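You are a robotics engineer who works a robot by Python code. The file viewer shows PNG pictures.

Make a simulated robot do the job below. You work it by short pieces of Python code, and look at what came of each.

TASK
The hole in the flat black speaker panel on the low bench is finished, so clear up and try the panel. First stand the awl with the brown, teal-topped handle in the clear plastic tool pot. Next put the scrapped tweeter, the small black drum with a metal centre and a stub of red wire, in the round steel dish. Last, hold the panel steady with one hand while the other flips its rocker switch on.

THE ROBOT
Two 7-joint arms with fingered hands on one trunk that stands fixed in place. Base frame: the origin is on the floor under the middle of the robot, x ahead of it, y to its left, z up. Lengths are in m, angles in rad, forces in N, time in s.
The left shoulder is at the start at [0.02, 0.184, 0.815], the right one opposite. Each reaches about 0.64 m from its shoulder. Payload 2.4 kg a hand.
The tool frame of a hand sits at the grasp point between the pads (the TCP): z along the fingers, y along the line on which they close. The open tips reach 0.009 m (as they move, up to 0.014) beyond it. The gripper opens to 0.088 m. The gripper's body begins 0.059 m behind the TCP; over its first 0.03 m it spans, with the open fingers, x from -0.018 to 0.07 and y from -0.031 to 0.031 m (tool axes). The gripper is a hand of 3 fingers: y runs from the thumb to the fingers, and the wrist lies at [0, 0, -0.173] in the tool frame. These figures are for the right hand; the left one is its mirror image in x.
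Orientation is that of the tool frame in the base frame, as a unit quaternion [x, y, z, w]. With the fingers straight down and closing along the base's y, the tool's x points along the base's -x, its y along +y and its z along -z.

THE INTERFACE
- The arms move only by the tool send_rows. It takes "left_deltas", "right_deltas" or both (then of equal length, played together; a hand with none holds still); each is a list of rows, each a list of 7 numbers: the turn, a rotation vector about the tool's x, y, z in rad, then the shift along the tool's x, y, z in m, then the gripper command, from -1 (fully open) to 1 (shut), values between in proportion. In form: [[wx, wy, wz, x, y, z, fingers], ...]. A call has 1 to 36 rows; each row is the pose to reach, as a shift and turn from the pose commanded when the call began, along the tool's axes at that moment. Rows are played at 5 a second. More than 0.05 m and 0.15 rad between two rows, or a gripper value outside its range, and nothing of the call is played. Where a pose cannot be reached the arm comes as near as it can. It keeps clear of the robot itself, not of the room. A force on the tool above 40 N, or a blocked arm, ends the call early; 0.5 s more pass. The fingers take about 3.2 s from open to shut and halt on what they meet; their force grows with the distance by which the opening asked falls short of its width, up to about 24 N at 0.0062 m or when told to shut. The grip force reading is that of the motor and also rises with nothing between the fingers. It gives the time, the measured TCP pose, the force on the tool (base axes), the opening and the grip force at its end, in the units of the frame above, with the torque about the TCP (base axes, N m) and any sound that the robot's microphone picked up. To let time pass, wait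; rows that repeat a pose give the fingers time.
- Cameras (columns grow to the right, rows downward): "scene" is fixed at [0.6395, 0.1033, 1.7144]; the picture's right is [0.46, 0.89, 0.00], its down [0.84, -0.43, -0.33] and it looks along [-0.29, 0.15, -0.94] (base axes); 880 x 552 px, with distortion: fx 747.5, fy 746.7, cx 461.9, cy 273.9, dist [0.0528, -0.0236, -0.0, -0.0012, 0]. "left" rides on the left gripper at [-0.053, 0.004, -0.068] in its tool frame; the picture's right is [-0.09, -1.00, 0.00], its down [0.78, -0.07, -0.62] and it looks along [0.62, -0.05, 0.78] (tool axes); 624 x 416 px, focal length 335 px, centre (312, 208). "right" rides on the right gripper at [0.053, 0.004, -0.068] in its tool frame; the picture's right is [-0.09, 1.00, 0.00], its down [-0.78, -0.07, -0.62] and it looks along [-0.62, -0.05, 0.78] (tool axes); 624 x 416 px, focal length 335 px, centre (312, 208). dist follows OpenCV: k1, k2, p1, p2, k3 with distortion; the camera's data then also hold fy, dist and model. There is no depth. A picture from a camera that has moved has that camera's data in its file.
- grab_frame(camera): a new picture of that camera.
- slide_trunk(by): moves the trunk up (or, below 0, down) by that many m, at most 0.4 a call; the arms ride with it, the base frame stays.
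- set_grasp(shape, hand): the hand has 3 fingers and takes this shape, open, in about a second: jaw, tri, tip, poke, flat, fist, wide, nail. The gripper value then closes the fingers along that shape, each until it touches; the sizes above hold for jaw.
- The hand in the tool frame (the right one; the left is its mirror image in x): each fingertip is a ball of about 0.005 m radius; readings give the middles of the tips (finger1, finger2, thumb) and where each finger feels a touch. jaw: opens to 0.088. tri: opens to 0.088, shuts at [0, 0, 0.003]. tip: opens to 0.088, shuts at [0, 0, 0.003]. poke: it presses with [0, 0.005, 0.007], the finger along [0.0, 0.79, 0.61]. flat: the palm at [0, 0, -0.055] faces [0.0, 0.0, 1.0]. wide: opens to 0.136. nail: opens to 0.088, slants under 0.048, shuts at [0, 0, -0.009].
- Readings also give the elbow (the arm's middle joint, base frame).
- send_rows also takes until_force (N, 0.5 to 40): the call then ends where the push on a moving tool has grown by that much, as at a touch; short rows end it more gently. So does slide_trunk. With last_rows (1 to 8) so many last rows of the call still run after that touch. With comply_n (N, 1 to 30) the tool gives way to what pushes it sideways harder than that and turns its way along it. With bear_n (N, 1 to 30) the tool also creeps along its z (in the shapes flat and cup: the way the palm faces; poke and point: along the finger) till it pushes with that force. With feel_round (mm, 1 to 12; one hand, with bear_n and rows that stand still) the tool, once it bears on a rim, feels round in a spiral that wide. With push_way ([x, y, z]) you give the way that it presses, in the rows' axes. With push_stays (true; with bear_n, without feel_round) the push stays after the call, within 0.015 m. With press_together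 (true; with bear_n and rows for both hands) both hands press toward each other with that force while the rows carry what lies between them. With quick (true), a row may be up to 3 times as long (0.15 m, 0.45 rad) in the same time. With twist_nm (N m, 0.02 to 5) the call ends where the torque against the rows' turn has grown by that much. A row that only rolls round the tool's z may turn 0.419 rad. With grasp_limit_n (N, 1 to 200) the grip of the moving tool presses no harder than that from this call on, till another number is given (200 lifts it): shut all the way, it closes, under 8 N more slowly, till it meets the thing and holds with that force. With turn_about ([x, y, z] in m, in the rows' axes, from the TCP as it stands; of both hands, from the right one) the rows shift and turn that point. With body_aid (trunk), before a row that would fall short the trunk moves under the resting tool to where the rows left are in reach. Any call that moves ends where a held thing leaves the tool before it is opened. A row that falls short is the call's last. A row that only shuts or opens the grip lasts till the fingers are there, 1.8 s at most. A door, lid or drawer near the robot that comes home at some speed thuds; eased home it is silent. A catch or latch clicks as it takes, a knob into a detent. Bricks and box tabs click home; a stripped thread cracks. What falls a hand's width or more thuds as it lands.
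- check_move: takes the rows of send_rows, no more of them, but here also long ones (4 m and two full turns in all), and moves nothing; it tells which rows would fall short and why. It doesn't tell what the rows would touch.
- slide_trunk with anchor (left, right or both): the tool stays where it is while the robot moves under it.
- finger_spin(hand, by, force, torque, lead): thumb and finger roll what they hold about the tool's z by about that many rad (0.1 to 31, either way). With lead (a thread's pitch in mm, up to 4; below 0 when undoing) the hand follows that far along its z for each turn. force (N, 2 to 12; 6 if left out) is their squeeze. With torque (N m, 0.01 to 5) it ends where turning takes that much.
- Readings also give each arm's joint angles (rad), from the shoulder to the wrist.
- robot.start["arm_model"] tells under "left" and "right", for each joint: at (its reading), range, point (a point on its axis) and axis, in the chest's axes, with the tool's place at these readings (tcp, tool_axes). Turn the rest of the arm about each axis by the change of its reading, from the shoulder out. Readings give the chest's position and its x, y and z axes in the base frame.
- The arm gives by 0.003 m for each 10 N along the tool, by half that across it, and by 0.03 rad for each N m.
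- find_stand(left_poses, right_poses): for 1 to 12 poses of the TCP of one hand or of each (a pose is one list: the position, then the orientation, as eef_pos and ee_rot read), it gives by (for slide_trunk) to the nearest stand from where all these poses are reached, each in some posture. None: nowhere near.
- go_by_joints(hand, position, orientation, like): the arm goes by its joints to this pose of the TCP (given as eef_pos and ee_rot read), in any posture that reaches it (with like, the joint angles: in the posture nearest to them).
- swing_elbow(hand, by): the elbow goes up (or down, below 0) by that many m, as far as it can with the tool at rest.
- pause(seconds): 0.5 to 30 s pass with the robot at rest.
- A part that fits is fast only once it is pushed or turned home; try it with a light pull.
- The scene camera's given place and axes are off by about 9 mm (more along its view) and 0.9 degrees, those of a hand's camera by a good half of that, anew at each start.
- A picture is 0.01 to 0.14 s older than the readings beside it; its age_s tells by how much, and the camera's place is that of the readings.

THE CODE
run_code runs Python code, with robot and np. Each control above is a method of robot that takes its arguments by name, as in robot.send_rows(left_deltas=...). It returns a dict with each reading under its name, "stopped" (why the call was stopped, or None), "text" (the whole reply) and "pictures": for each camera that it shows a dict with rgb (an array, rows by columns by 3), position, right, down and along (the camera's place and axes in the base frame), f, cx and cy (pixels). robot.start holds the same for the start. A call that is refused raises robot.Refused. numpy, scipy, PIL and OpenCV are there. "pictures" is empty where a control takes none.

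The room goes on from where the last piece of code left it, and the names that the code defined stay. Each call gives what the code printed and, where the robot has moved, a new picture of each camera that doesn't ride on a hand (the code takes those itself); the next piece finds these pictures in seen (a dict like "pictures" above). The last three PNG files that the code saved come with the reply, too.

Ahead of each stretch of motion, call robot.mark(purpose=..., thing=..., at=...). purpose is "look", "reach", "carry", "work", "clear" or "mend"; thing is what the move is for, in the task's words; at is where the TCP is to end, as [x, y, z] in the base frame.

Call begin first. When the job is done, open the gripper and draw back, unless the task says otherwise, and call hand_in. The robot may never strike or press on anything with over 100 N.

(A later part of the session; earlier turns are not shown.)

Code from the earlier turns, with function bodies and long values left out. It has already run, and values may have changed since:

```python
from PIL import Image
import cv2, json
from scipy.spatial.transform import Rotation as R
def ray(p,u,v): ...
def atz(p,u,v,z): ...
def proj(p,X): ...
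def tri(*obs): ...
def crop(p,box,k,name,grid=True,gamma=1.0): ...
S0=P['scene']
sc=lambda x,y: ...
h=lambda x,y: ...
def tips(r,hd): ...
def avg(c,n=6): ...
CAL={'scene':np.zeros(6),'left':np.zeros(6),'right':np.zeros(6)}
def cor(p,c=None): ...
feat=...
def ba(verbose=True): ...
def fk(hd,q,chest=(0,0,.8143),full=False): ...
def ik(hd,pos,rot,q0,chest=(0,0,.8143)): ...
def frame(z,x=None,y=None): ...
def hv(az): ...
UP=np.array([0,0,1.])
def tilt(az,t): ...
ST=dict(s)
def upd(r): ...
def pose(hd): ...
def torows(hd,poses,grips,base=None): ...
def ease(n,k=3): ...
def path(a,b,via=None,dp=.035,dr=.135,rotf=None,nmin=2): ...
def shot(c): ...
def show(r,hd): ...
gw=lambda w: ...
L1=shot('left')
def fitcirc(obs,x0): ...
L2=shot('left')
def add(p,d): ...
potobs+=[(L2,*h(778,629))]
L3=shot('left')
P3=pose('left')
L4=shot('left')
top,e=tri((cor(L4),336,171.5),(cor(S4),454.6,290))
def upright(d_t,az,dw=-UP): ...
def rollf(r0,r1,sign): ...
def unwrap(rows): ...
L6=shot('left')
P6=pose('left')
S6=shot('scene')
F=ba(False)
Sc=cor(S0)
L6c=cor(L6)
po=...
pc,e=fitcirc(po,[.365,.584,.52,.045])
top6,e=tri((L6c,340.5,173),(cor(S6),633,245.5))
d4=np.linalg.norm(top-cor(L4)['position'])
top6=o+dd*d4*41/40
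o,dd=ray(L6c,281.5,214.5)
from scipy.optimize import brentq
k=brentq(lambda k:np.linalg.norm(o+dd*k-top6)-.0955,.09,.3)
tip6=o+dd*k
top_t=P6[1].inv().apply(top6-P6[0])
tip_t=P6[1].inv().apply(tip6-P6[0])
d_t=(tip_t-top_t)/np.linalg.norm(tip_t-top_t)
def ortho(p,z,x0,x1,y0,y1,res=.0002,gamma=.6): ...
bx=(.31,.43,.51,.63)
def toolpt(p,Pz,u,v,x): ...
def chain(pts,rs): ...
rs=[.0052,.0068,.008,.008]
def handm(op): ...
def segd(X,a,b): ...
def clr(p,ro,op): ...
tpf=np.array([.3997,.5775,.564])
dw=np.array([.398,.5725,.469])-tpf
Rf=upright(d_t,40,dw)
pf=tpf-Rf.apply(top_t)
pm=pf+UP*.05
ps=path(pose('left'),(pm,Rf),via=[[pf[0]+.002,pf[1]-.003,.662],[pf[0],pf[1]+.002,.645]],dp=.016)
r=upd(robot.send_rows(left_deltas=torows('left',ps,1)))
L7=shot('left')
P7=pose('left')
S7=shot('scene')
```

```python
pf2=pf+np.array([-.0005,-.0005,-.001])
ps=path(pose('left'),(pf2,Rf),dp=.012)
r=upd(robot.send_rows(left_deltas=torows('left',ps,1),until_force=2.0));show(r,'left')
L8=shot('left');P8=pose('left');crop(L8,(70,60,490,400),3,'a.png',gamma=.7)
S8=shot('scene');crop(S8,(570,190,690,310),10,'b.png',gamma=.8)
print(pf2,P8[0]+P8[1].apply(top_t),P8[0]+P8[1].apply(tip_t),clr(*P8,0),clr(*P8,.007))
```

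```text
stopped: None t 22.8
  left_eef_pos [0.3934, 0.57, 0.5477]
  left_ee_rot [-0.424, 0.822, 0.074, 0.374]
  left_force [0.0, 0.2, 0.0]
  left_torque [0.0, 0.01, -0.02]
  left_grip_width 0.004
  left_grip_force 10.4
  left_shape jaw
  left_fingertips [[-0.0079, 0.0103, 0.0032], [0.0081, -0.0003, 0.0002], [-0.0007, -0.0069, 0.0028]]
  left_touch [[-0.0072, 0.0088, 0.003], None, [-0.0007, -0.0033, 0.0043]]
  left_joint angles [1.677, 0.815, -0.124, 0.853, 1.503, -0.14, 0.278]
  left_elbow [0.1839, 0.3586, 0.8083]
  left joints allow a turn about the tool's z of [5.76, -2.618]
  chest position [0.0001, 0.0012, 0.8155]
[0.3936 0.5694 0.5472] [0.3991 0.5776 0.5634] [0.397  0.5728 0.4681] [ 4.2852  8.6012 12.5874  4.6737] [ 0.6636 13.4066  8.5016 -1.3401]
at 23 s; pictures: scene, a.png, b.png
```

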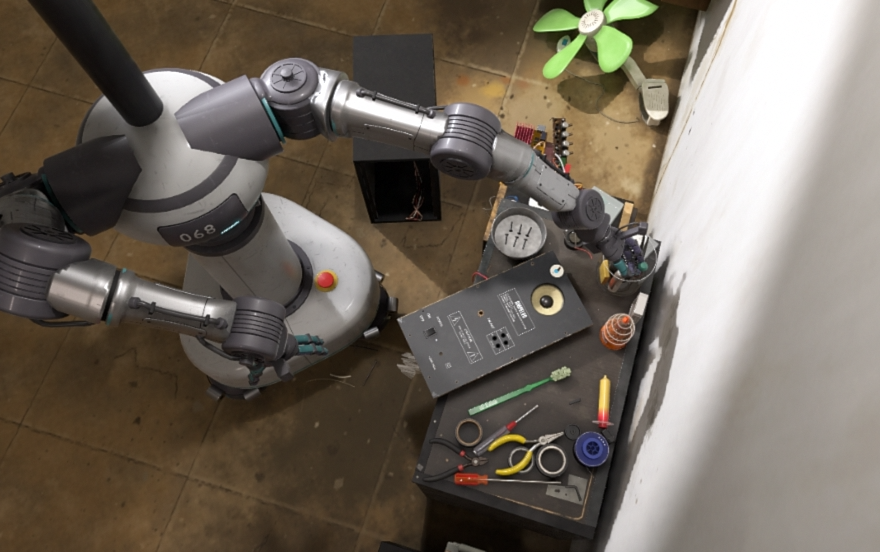

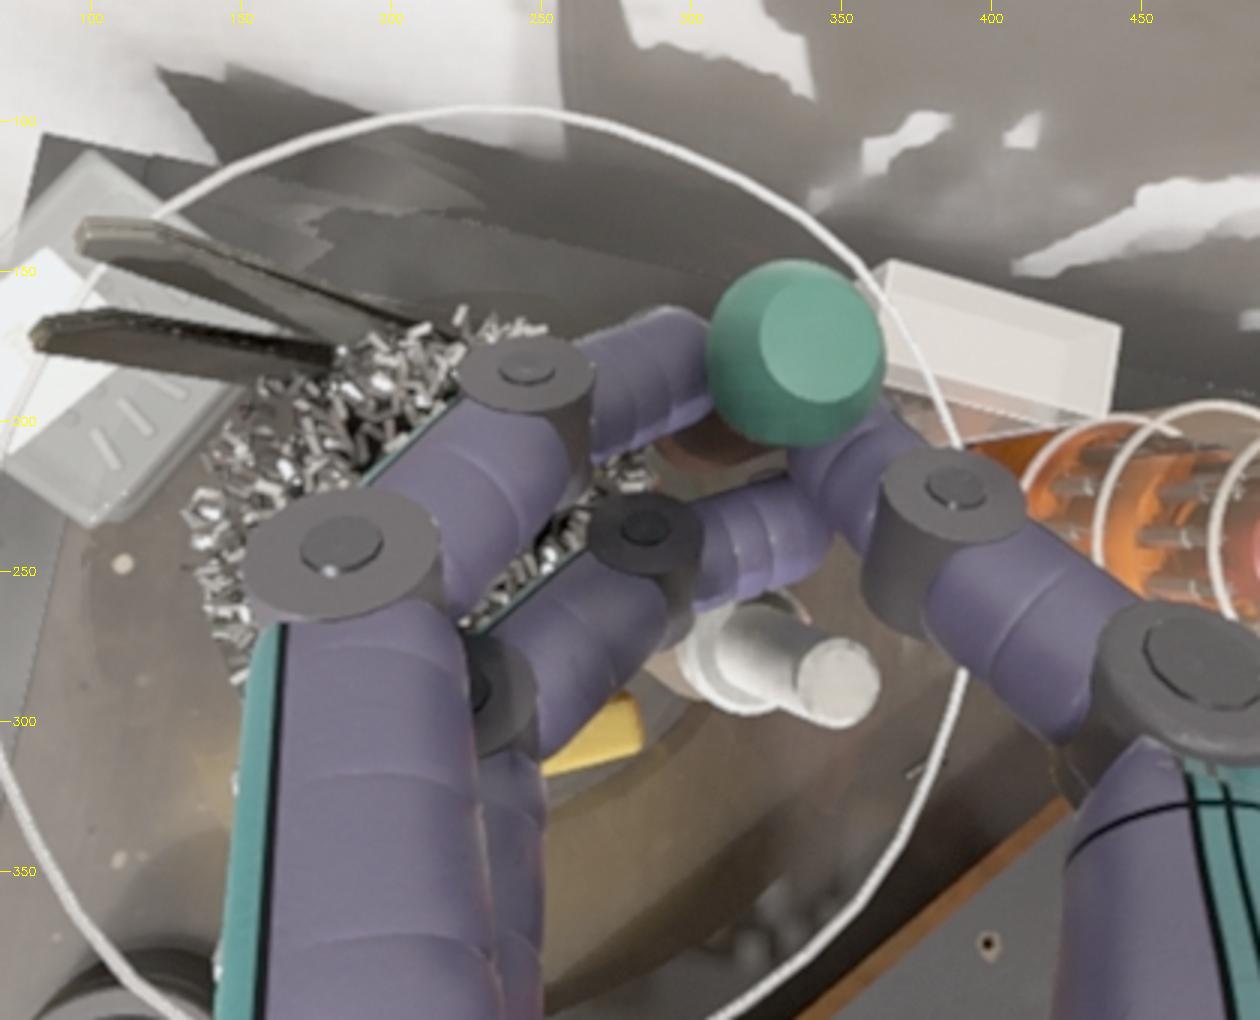

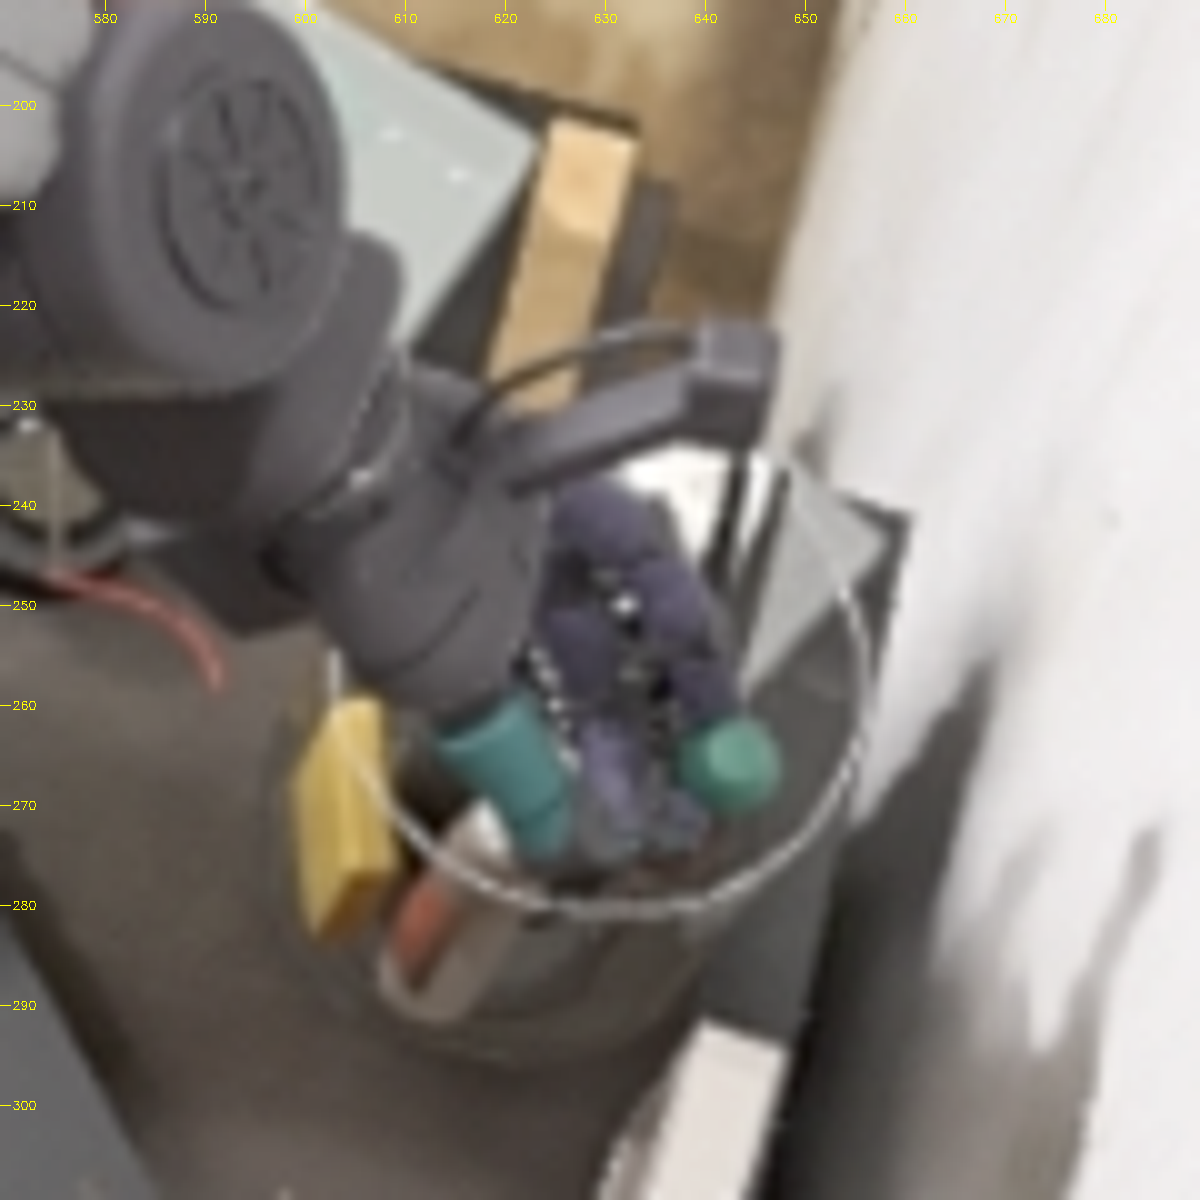

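```python
robot.mark(purpose='clear',thing='awl',at=[.375,.555,.60])
r=upd(robot.send_rows(left_deltas=[[0,0,0,0,0,0,gw(.014)],[0,0,0,0,0,0,gw(.021)]]));show(r,'left')
L9=shot('left');P9=pose('left');crop(L9,(70,60,490,400),3,'a.png',gamma=.7)
S9=shot('scene');crop(S9,(570,190,690,310),10,'b.png',gamma=.8)
print([l for l in r['text'].split('\n') if not l.startswith(('left','right','chest'))])
```

```text
stopped: None t 24.7
  left_eef_pos [0.3933, 0.57, 0.5478]
  left_ee_rot [-0.424, 0.822, 0.072, 0.374]
  left_force [-1.2, 0.0, 0.4]
  left_mean force [-0.2, 0.17, -0.14]
  left_torque [0.02, 0.01, 0.01]
  left_grip_width 0.022
  left_grip_force 0.1
  left_shape jaw
  left_fingertips [[-0.0081, 0.016, 0.0028], [0.008, 0.0151, 0.0037], [-0.0002, -0.017, 0.0019]]
  left_touch [None, None, [0.0037, -0.0173, 0.0091]]
  left_joint angles [1.679, 0.815, -0.124, 0.855, 1.501, -0.14, 0.278]
  left_elbow [0.1839, 0.3586, 0.8083]
  left joints allow a turn about the tool's z of [5.76, -2.618]
  chest position [0.0001, 0.0012, 0.8155]
['time_s: 24.7', 'trunk travel left (down, up): [-0.028, 0.802]']
at 25 s; pictures: scene, a.png, b.png
```

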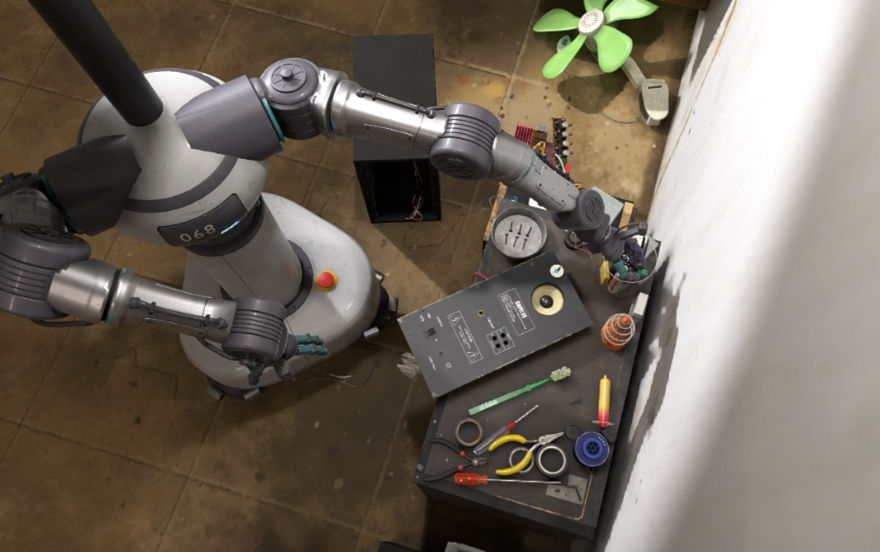

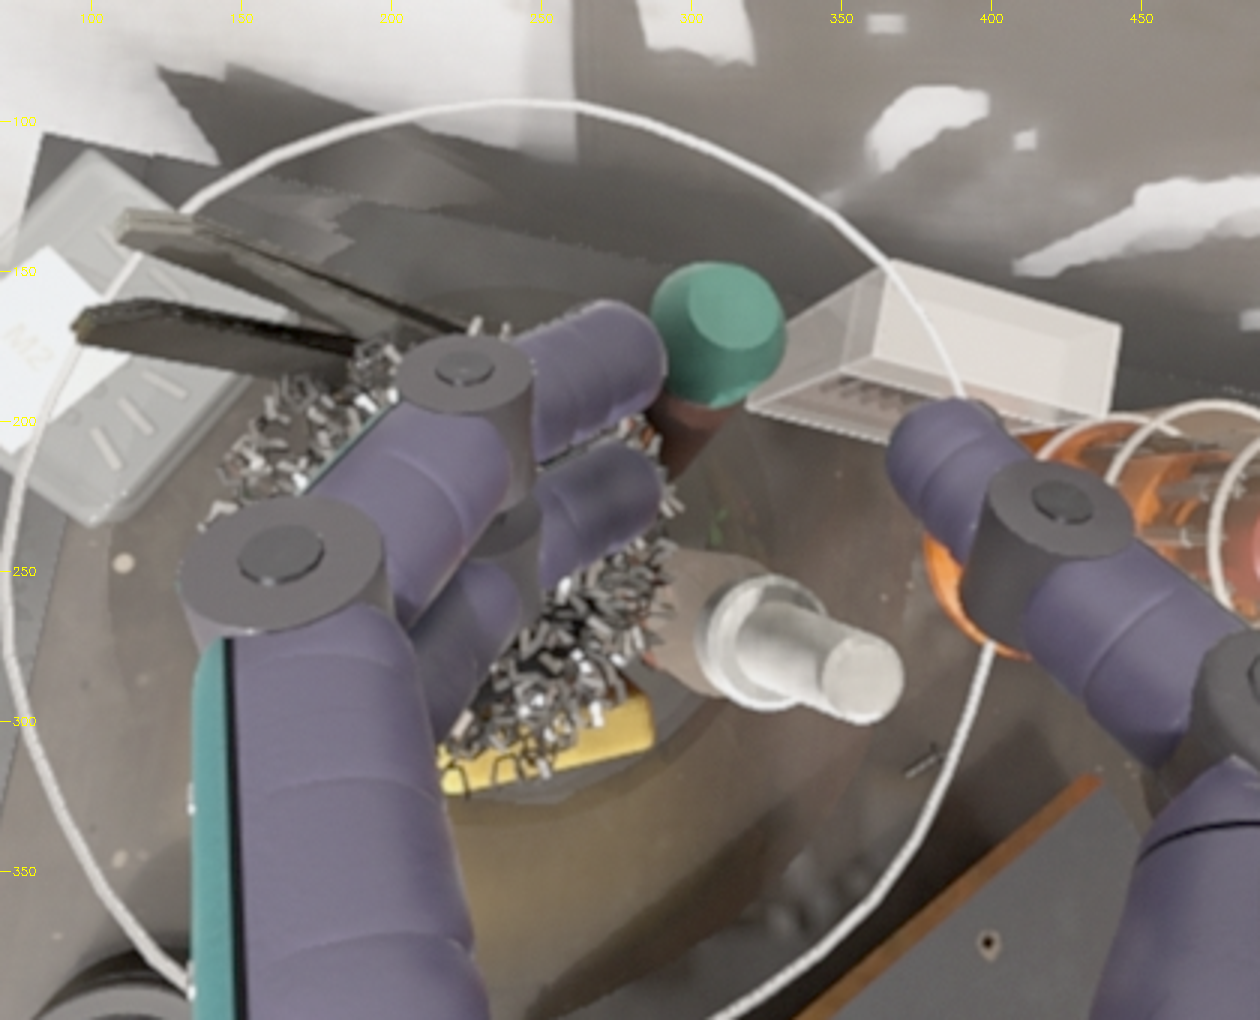

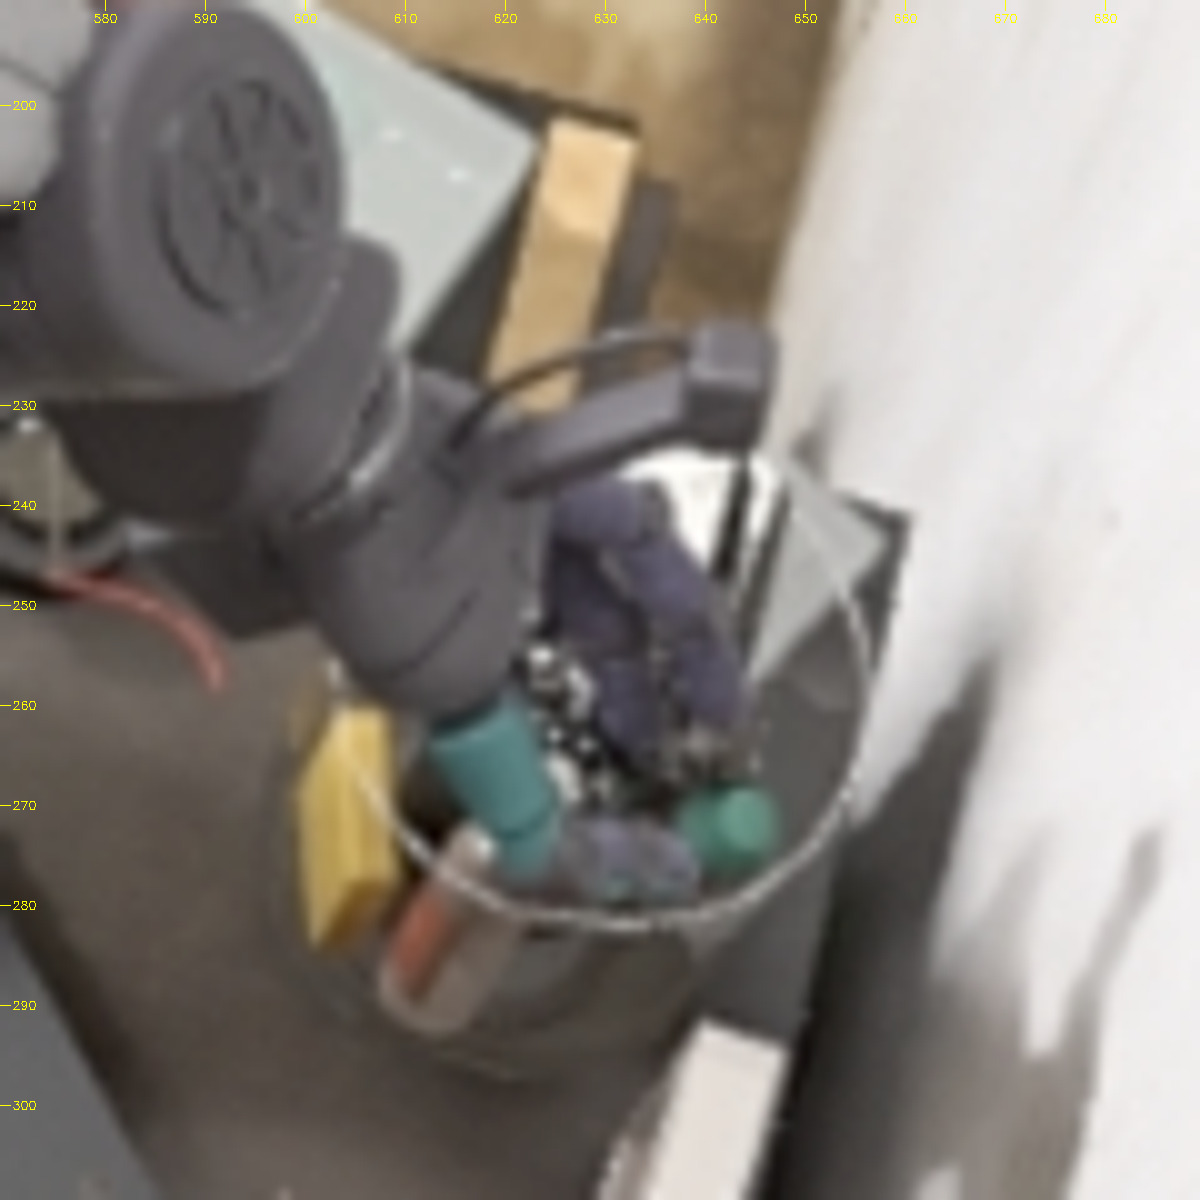

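```python
def cr(p,box,k,g=.55):
    crop(p,box,k,'t.jpg',gamma=g);return np.array(Image.open('t.jpg'))
Image.fromarray(np.vstack([np.hstack([cr(L2,(485,175,560,230),9),cr(L3,(505,215,580,270),9)]),np.hstack([cr(L4,(500,155,575,210),9),cr(L6,(100,300,175,355),9)])])).save('a.png')
bx=(.22,.34,.47,.59)
Image.fromarray(np.vstack([np.hstack([ortho(Sc,.457,*bx),ortho(cor(L1),.457,*bx)]),np.hstack([ortho(Sc,.444,*bx),ortho(cor(L1),.444,*bx)])])).save('b.png')
for n in ['twc','twtab','twwire']: print(n,F[n])
print(atz(Sc,552,249.5,.478))
```

```text
twc [0.2733 0.5372 0.4617]
twtab [0.2546 0.5294 0.4626]
twwire [0.3222 0.5423 0.4596]
[0.2797 0.4836 0.478 ]
at 25 s; pictures: a.png, b.png
```

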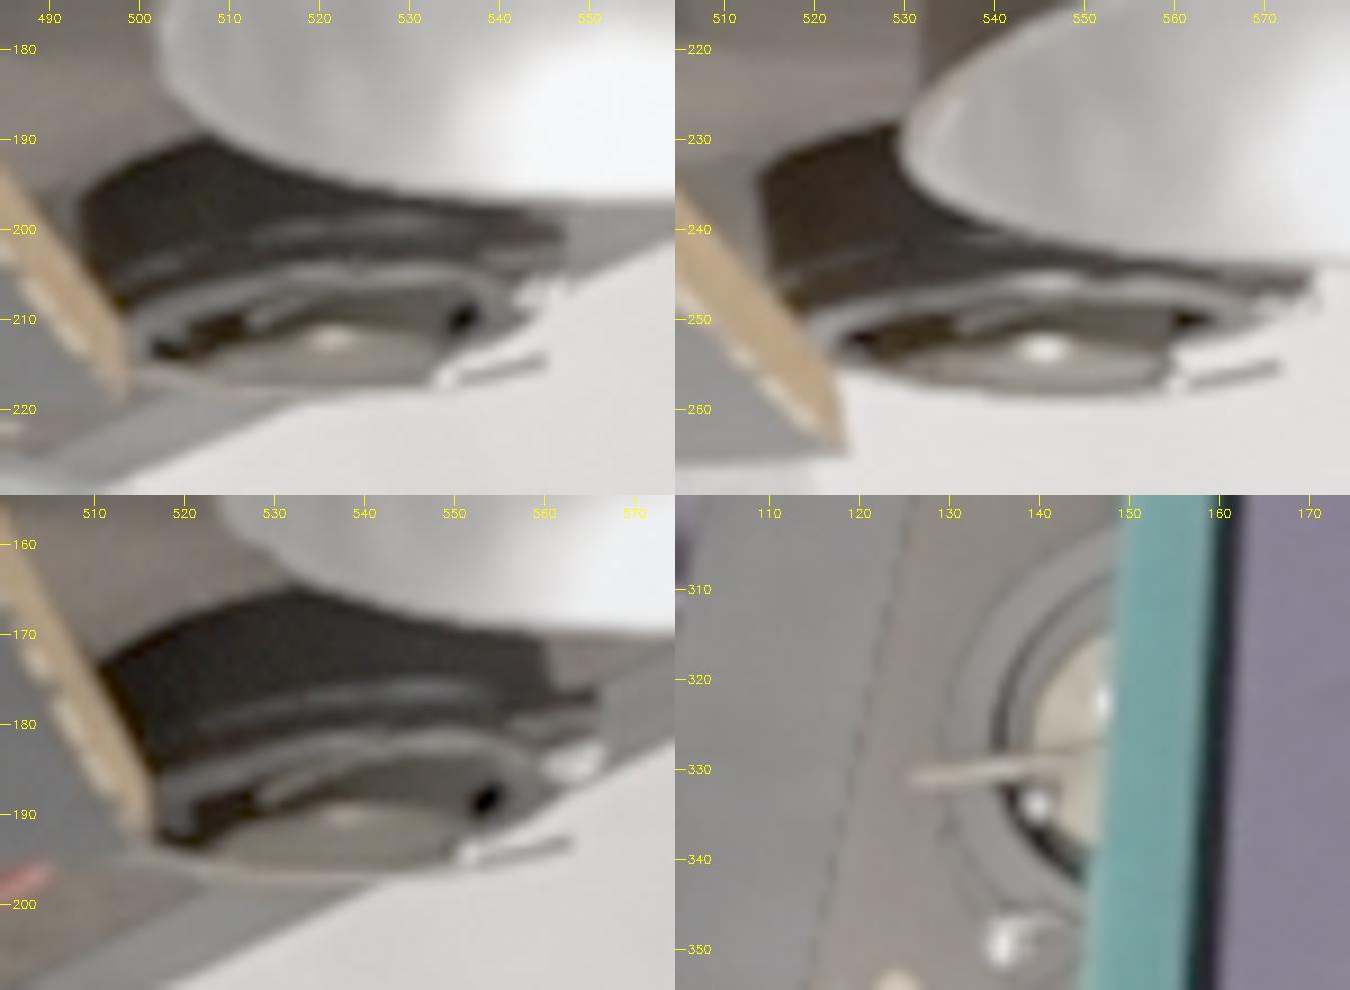

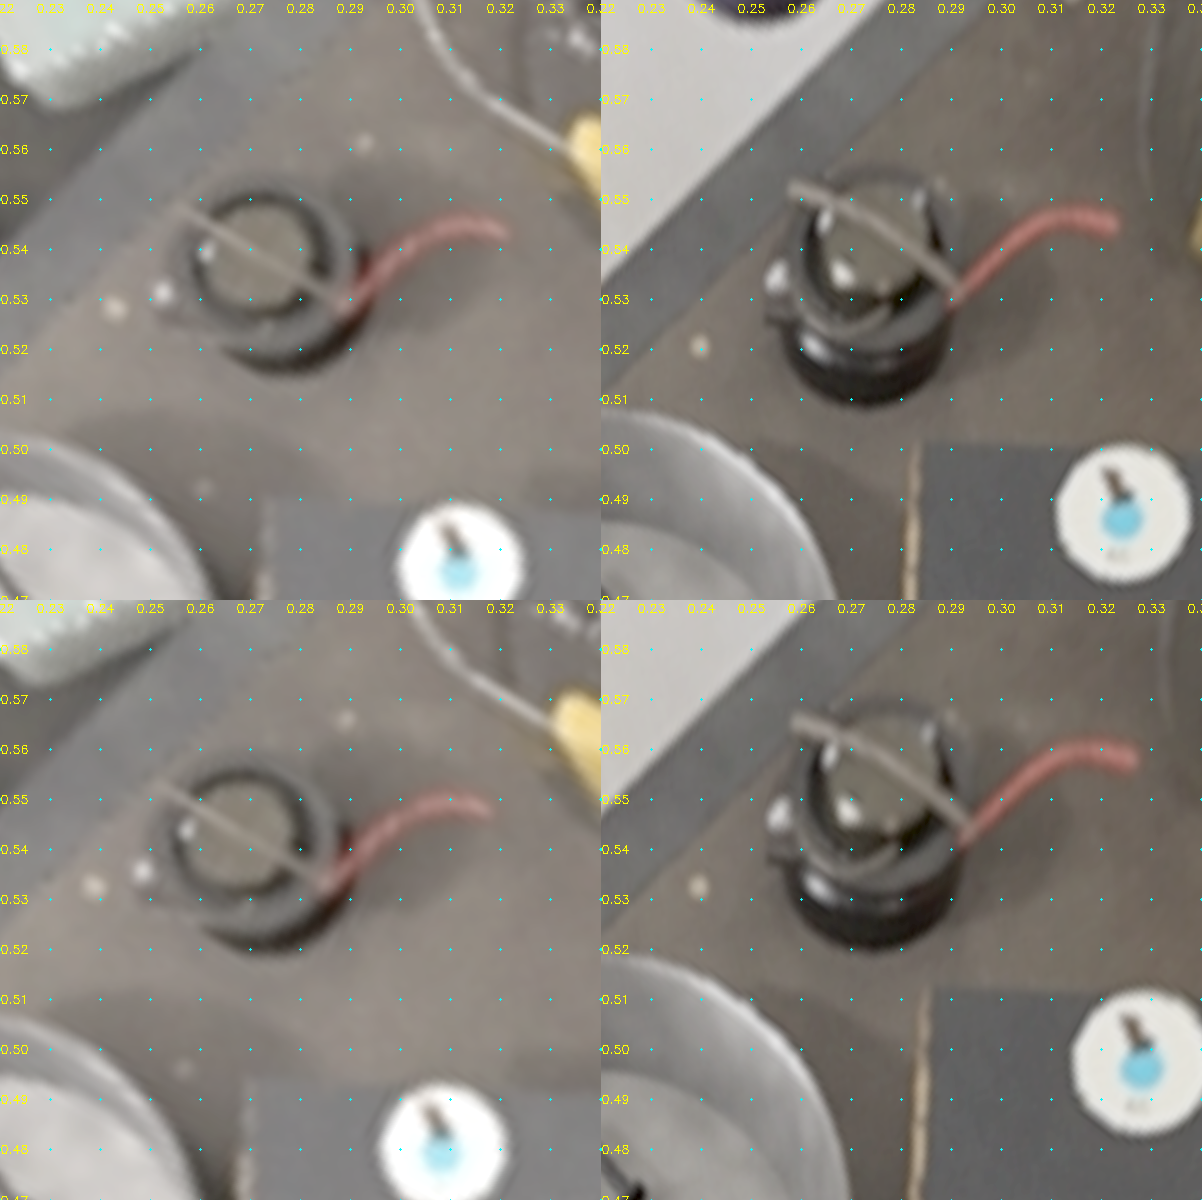

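```python
pc2=fitcirc([(L9,70+x/3,60+y/3) for x,y in [(540,102),(800,195),(955,380),(930,800),(780,985),(10,600),(250,168)]]+[(S9,657,257),(S9,631,281.7),(S9,611,274.5),(S9,650,275.7)],pc)[0];print(pc2)
dpc=pc2[:2]-pc[:2];pc[:2]=pc2[:2]
for n in ['glue','twz1','twz2']: F[n][:2]+=dpc
TW=np.array([.273,.537,.4535])
Rt=frame(tilt(31,20),x=-hv(31))
pt=TW-Rt.apply([0,0,.003]);ptp=pt-Rt.apply([0,0,.05])
p0=pose('left')[0]
ps=path(pose('left'),(ptp,Rt),via=[p0+[-.002,.002,.07],[.33,.555,.61],[.25,.525,.60]],dp=.024)
n=len(ps);gs=np.interp(np.arange(n),[3,n-3],[.021,.052])
for (p,ro),g in zip(ps,gs):
    c=p+ro.apply([-.066,0,-.07])
    print(p,round(g,3),clr(p,ro,.005+(g-.021)/2).round(1),c,round(np.hypot(np.linalg.norm(c[:2]-pc[:2])-pc[3],c[2]-pc[2]),3))
print(robot.check_move(left_deltas=torows('left',ps+[(pt,Rt)],0))['text'])
```

```text
[0.3719 0.5712 0.543  0.0443]
[0.3928 0.5701 0.5552] 0.021 [ 8.8 11.1 10.5  7.3] [0.3792 0.5825 0.6496] 0.109
[0.3903 0.5699 0.5681] 0.021 [20.1 14.2 13.9 19.9] [0.3792 0.5832 0.6627] 0.121
[0.3829 0.5683 0.5828] 0.021 [35.8 20.7 22.3 34.9] [0.3758 0.5828 0.6776] 0.136
[0.3719 0.5654 0.5927] 0.021 [41.4 28.3 30.9 45.5] [0.3687 0.581  0.6876] 0.146
[0.3579 0.5614 0.5985] 0.025 [41.9 36.2 37.3 53.5] [0.3587 0.5779 0.6933] 0.151
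[0.3419 0.5565 0.6005] 0.029 [42.  45.3 44.6 61.8] [0.3467 0.5738 0.695 ] 0.151
[0.3247 0.551  0.5989] 0.033 [45.5 56.  54.3 69. ] [0.3336 0.569  0.693 ] 0.148
[0.3074 0.5452 0.5938] 0.036 [44.8 67.9 65.8 73.6] [0.3202 0.5639 0.6873] 0.142
[0.2909 0.5396 0.585 ] 0.04 [47.  80.4 78.  78.3] [0.3078 0.5587 0.6777] 0.134
[0.2764 0.5345 0.5721] 0.044 [52.1 92.5 89.7 82.6] [0.2973 0.554  0.664 ] 0.123
[0.2651 0.5305 0.5548] 0.048 [ 59.2 103.7 100.5  85.7] [0.29   0.5501 0.6456] 0.108
[0.2584 0.528  0.5321] 0.052 [ 66.7 111.5 110.   87.4] [0.2871 0.5477 0.6218] 0.088
[0.257  0.5275 0.5137] 0.052 [ 68.8 113.5 114.   87.9] [0.2884 0.5472 0.6025] 0.071
[0.2575 0.5277 0.5033] 0.052 [ 68.6 113.4 115.2  87.4] [0.2901 0.5473 0.5917] 0.062
every row is in reach
left fingertips at the last pose, as now bent (base frame): [[0.272, 0.552, 0.456], [0.259, 0.544, 0.451], [0.282, 0.52, 0.455]]
at 25 s; pictures: scene
```

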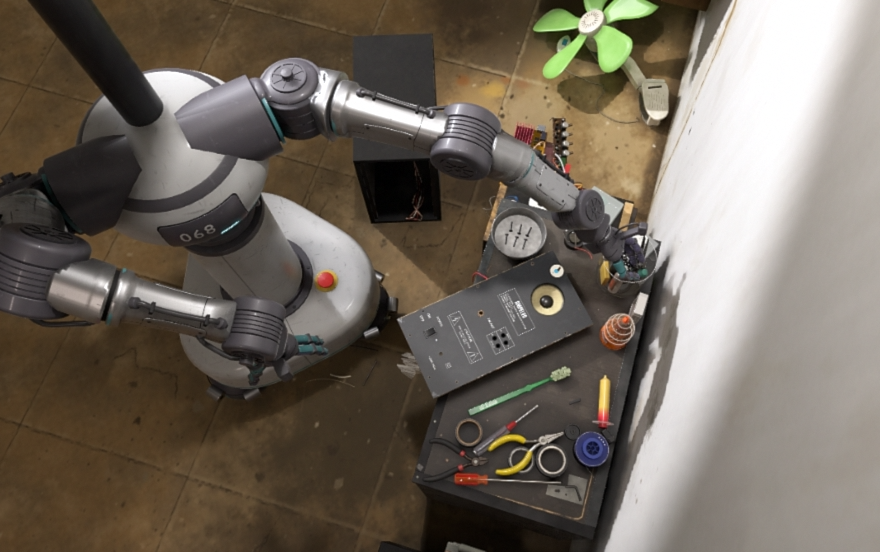

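```python
ps=path(pose('left'),(np.array([.377,.56,.597]),pose('left')[1]),via=[p0+[-.001,.002,.04]],dp=.022)
r=upd(robot.send_rows(left_deltas=torows('left',ps,gw(.021))));show(r,'left')
L10=shot('left');crop(L10,(0,0,624,416),2,'c.png',gamma=.8)
if r['stopped'] is None:
    robot.mark(purpose='reach',thing='scrapped tweeter',at=[float(v) for v in pt])
    ps=path(pose('left'),(ptp,Rt),via=[[.31,.545,.605],[.247,.522,.58]],dp=.024)
    n=len(ps);gs=np.interp(np.arange(n),[-1,n-3],[.021,.052])
    r=upd(robot.send_rows(left_deltas=torows('left',ps,[gw(g) for g in gs])));show(r,'left')
    L11=shot('left');P11=pose('left');crop(L11,(0,0,624,416),2,'a.png',gamma=.7)
    S11=shot('scene');crop(S11,(540,190,680,320),9,'b.png',gamma=.8)
    print(proj(cor(L11),[.273,.537,.461]))
```

```text
stopped: None t 26.4
  left_eef_pos [0.3765, 0.5586, 0.5972]
  left_ee_rot [-0.424, 0.821, 0.074, 0.375]
  left_force [0.3, -0.8, -0.8]
  left_torque [-0.03, -0.02, -0.02]
  left_grip_width 0.022
  left_grip_force 0.1
  left_shape jaw
  left_fingertips [[-0.0081, 0.016, 0.0028], [0.008, 0.0151, 0.0037], [0.0002, -0.017, 0.0033]]
  left_joint angles [2.049, 0.744, -0.428, 1.213, 1.986, -0.194, -0.197]
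  left_elbow [0.1822, 0.3542, 0.871]
  left joints allow a turn about the tool's z of [4.189, -4.189]
  chest position [-0.0004, 0.0006, 0.8148]
stopped: None t 29.0
  left_eef_pos [0.2589, 0.5254, 0.5017]
  left_ee_rot [-0.267, 0.948, 0.041, 0.168]
  left_force [-1.1, -0.1, 0.8]
  left_torque [-0.01, -0.03, 0.02]
  left_grip_width 0.0503
  left_grip_force 0.0
  left_shape jaw
  left_fingertips [[-0.0087, 0.0307, 0.0037], [0.0082, 0.0307, 0.0031], [0.0007, -0.0318, 0.0028]]
  left_joint angles [1.901, 0.812, -0.545, 1.339, 1.306, -0.424, 0.052]
  left_elbow [0.1748, 0.367, 0.8431]
  left joints allow a turn about the tool's z of [4.887, -2.967]
  chest position [-0.0004, 0.0005, 0.8148]
[313.8513 127.949 ]
at 29 s; pictures: scene, c.png, a.png, b.png
```

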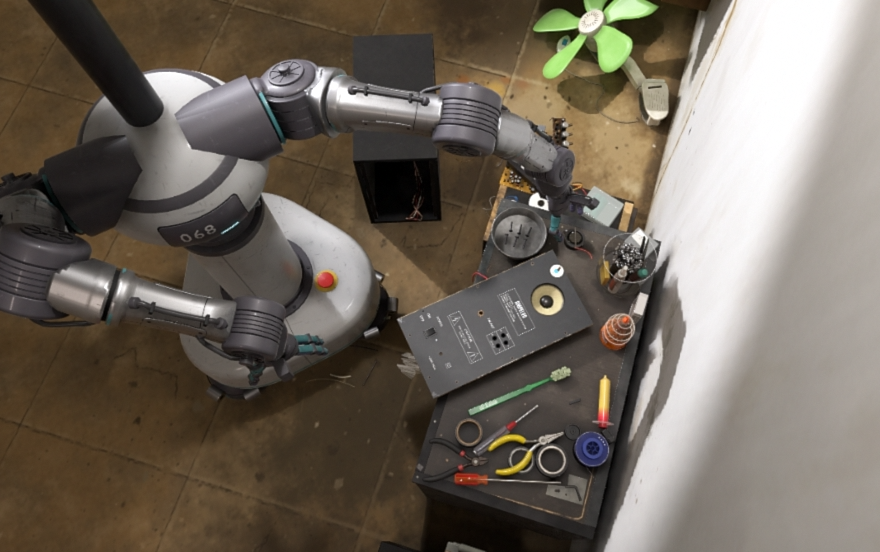

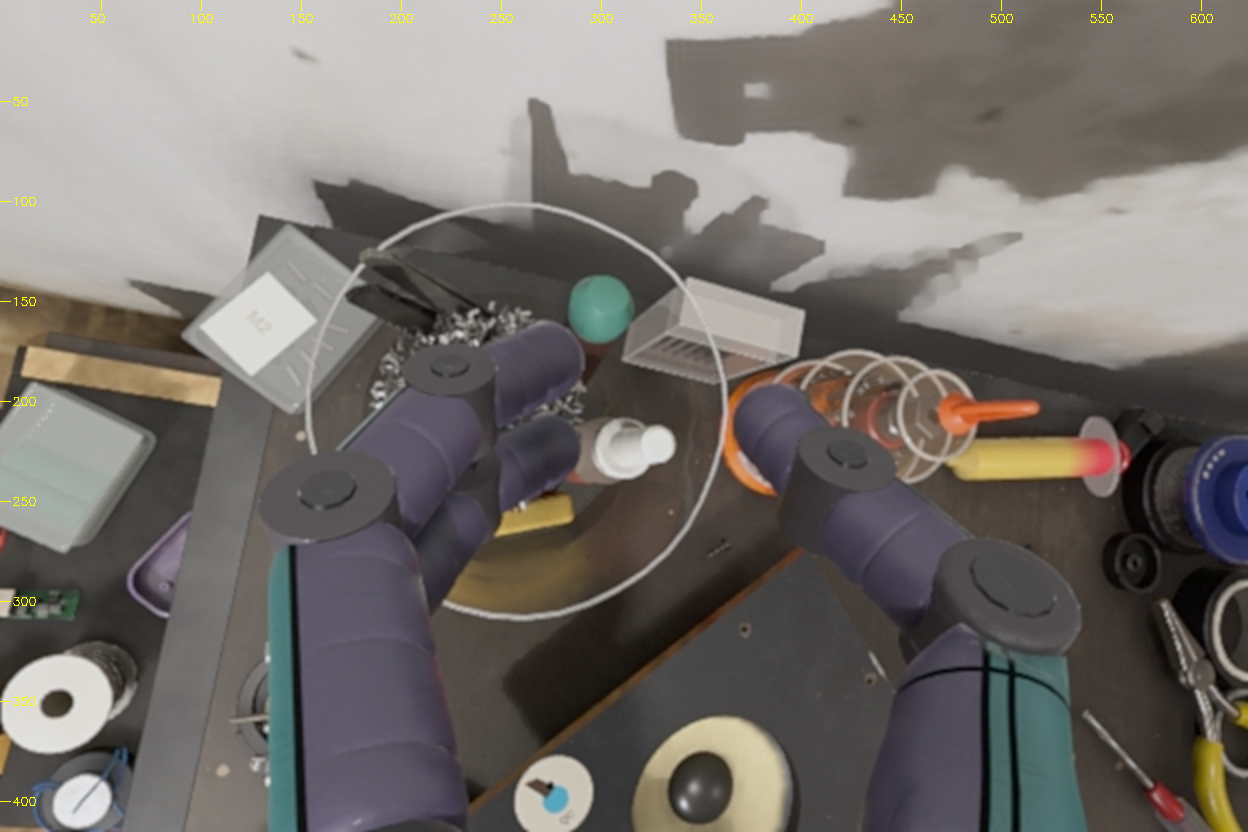

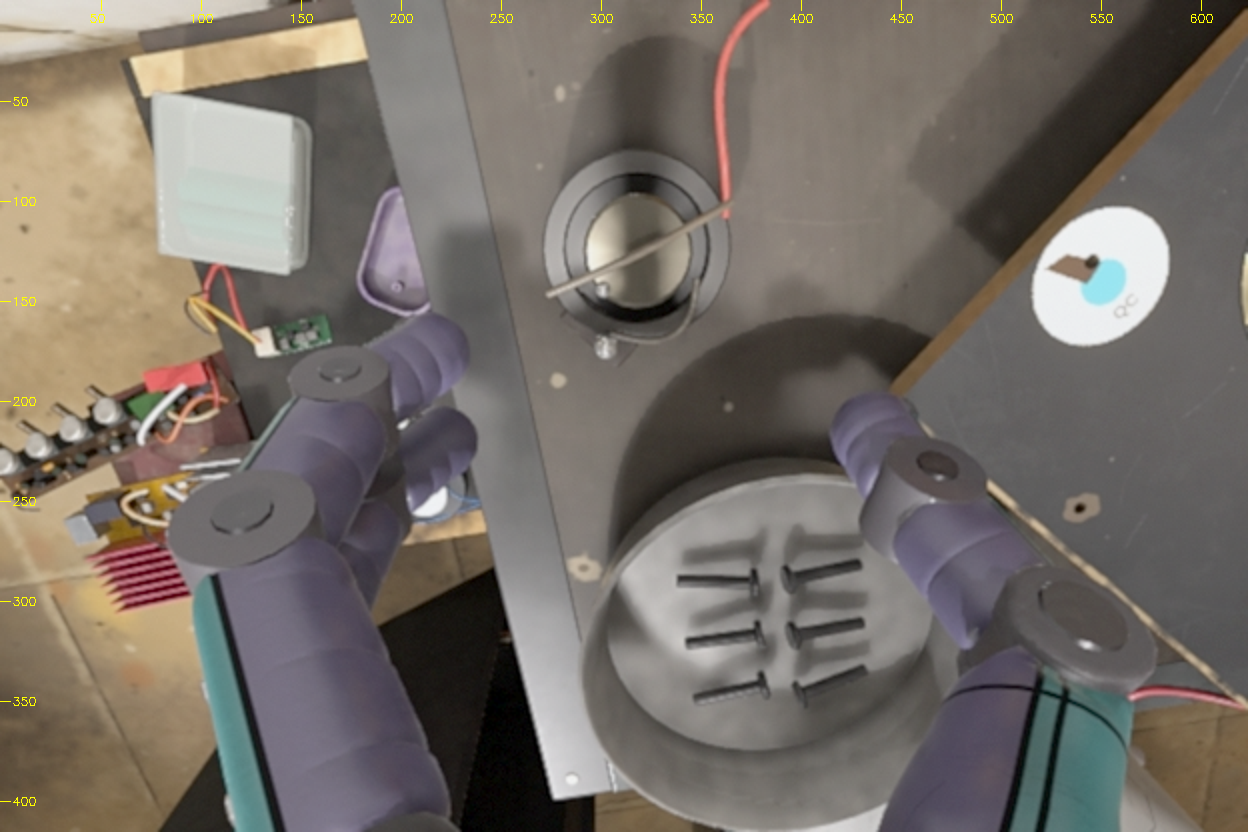

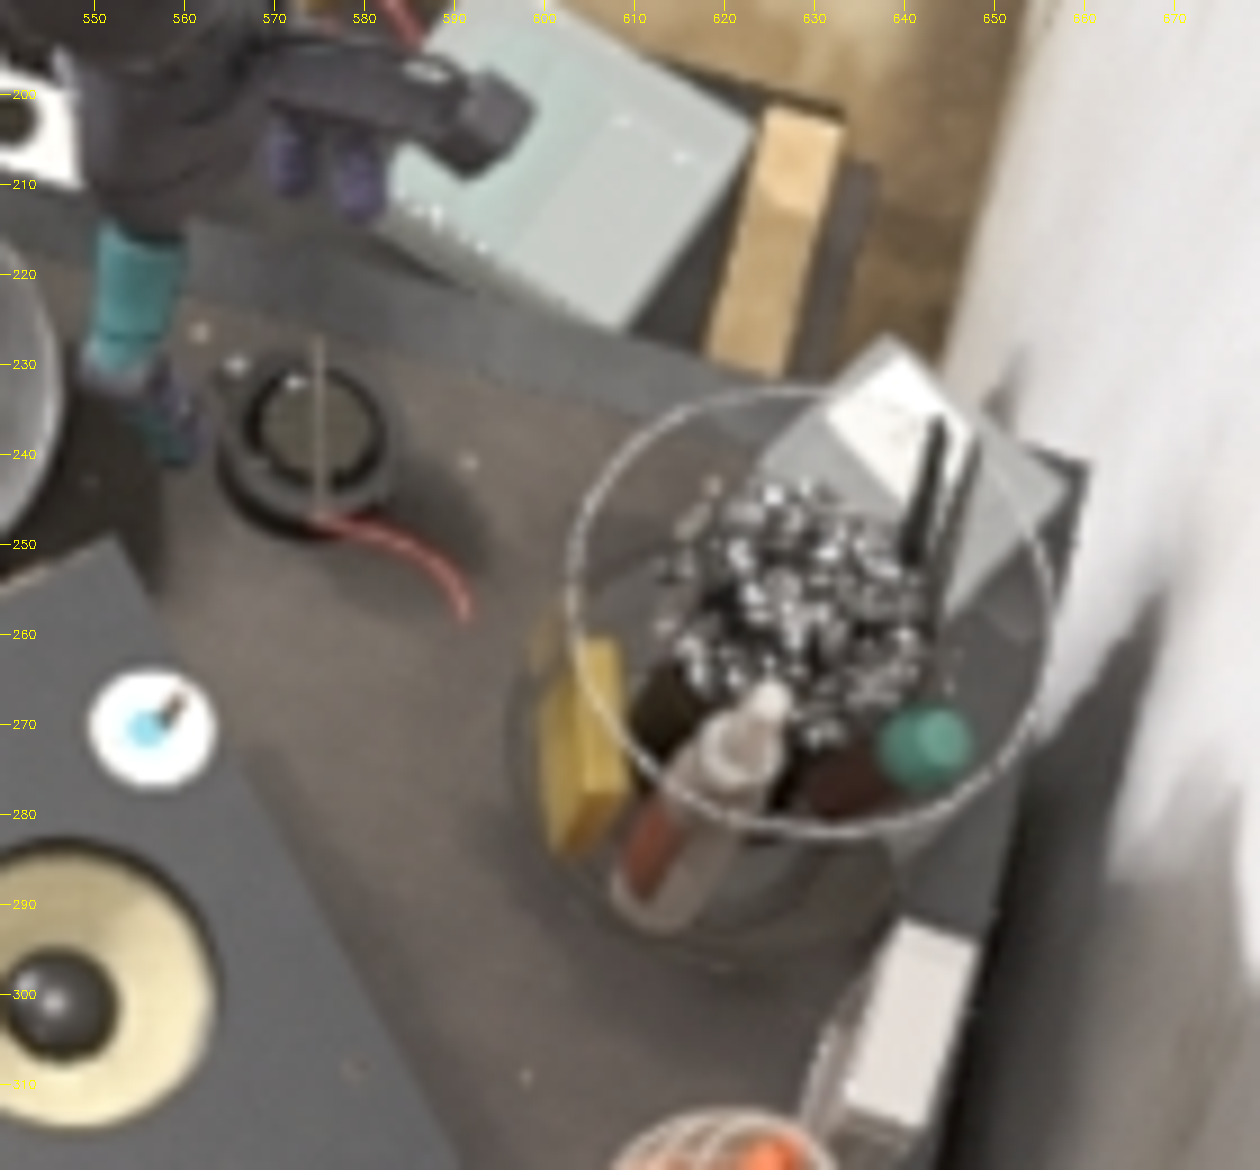

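```python
L11c=cor(L11)
print(tri((L11c,*h(558,380)),(cor(L1),477.5,158.1),(cor(L10),*h(222,770))),tri((L11c,*h(605,348)),(cor(L1),467,174.9),(cor(L4),563.5,184)))
c=fitcirc([(L11,*h(544,250)),(L11,*h(731,245)),(L11,*h(637,150)),(L11,*h(680,332)),(L11,*h(571,181))],[.273,.537,.461,.0175])[0]
c=atz(L11c,318.5,123,.460);print(c,np.linalg.norm(atz(L11c,*h(544,246),.46)-atz(L11c,*h(731,246),.46)))
TW=np.array([(c[0]*2+.273)/3,(c[1]*2+.537)/3,.4535])
assert np.linalg.norm(TW[:2]-[.273,.537])<.004
pt=TW-Rt.apply([0,0,.003])
ps=path(pose('left'),(pt,Rt),dp=.014)
r=upd(robot.send_rows(left_deltas=torows('left',ps,gw(.052)),until_force=2.5));show(r,'left');print(pt,tips(ST,'left'))
if pose('left')[0][2]<pt[2]+.0025:
    r=upd(robot.send_rows(left_deltas=[[0,0,0,0,0,0,1]],grasp_limit_n=8));show(r,'left')
L12=shot('left');P12=pose('left');crop(L12,(0,0,624,416),2,'a.png',gamma=.7)
```

```text
(array([0.2401, 0.5327, 0.4435]), [0.0006, 0.0006, 0.0004]) (array([0.2557, 0.5304, 0.461 ]), [0.0002, 0.0007, 0.0005])
[0.2755 0.5366 0.46  ] 0.035736521841510153
stopped: None t 31.4
  left_eef_pos [0.2744, 0.5366, 0.4572]
  left_ee_rot [-0.262, 0.949, 0.046, 0.167]
  left_force [-0.7, -0.4, 0.7]
  left_torque [-0.02, 0.0, 0.0]
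  left_grip_width 0.0506
  left_grip_force 0.0
  left_shape jaw
  left_fingertips [[-0.0087, 0.0307, 0.0037], [0.0082, 0.0307, 0.0031], [0.0007, -0.0318, 0.0028]]
  left_joint angles [1.532, 0.803, -0.372, 1.016, 1.285, -0.482, 0.227]
  left_elbow [0.1769, 0.3656, 0.7823]
  left joints allow a turn about the tool's z of [4.538, -2.793]
  chest position [-0.0004, 0.0006, 0.8148]
[0.2738 0.5362 0.4563] [array([0.2668, 0.5678, 0.4567]), array([0.2529, 0.5595, 0.4515]), array([0.291 , 0.5095, 0.4543])]
stopped: None t 33.6
  left_eef_pos [0.2736, 0.5372, 0.4584]
  left_ee_rot [-0.261, 0.95, 0.047, 0.167]
  left_force [-0.9, 0.2, 4.3]
  left_mean force [-0.11, 0.43, 1.25]
  left_torque [-0.08, -0.06, -0.03]
  left_grip_width 0.0261
  left_grip_force 7.6
  left_shape jaw
  left_fingertips [[-0.0074, 0.0155, 0.004], [0.0081, 0.0199, 0.0021], [-0.0001, -0.0182, 0.0023]]
  left_touch [[-0.0055, 0.0163, 0.0093], [0.0068, 0.0159, 0.0039], [0.0, -0.0188, 0.0068]]
  left_joint angles [1.538, 0.799, -0.379, 1.021, 1.281, -0.482, 0.232]
  left_elbow [0.1782, 0.3635, 0.7844]
  left joints allow a turn about the tool's z of [4.538, -2.793]
  chest position [-0.0006, 0.0003, 0.8148]
at 34 s; pictures: scene, a.png
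```

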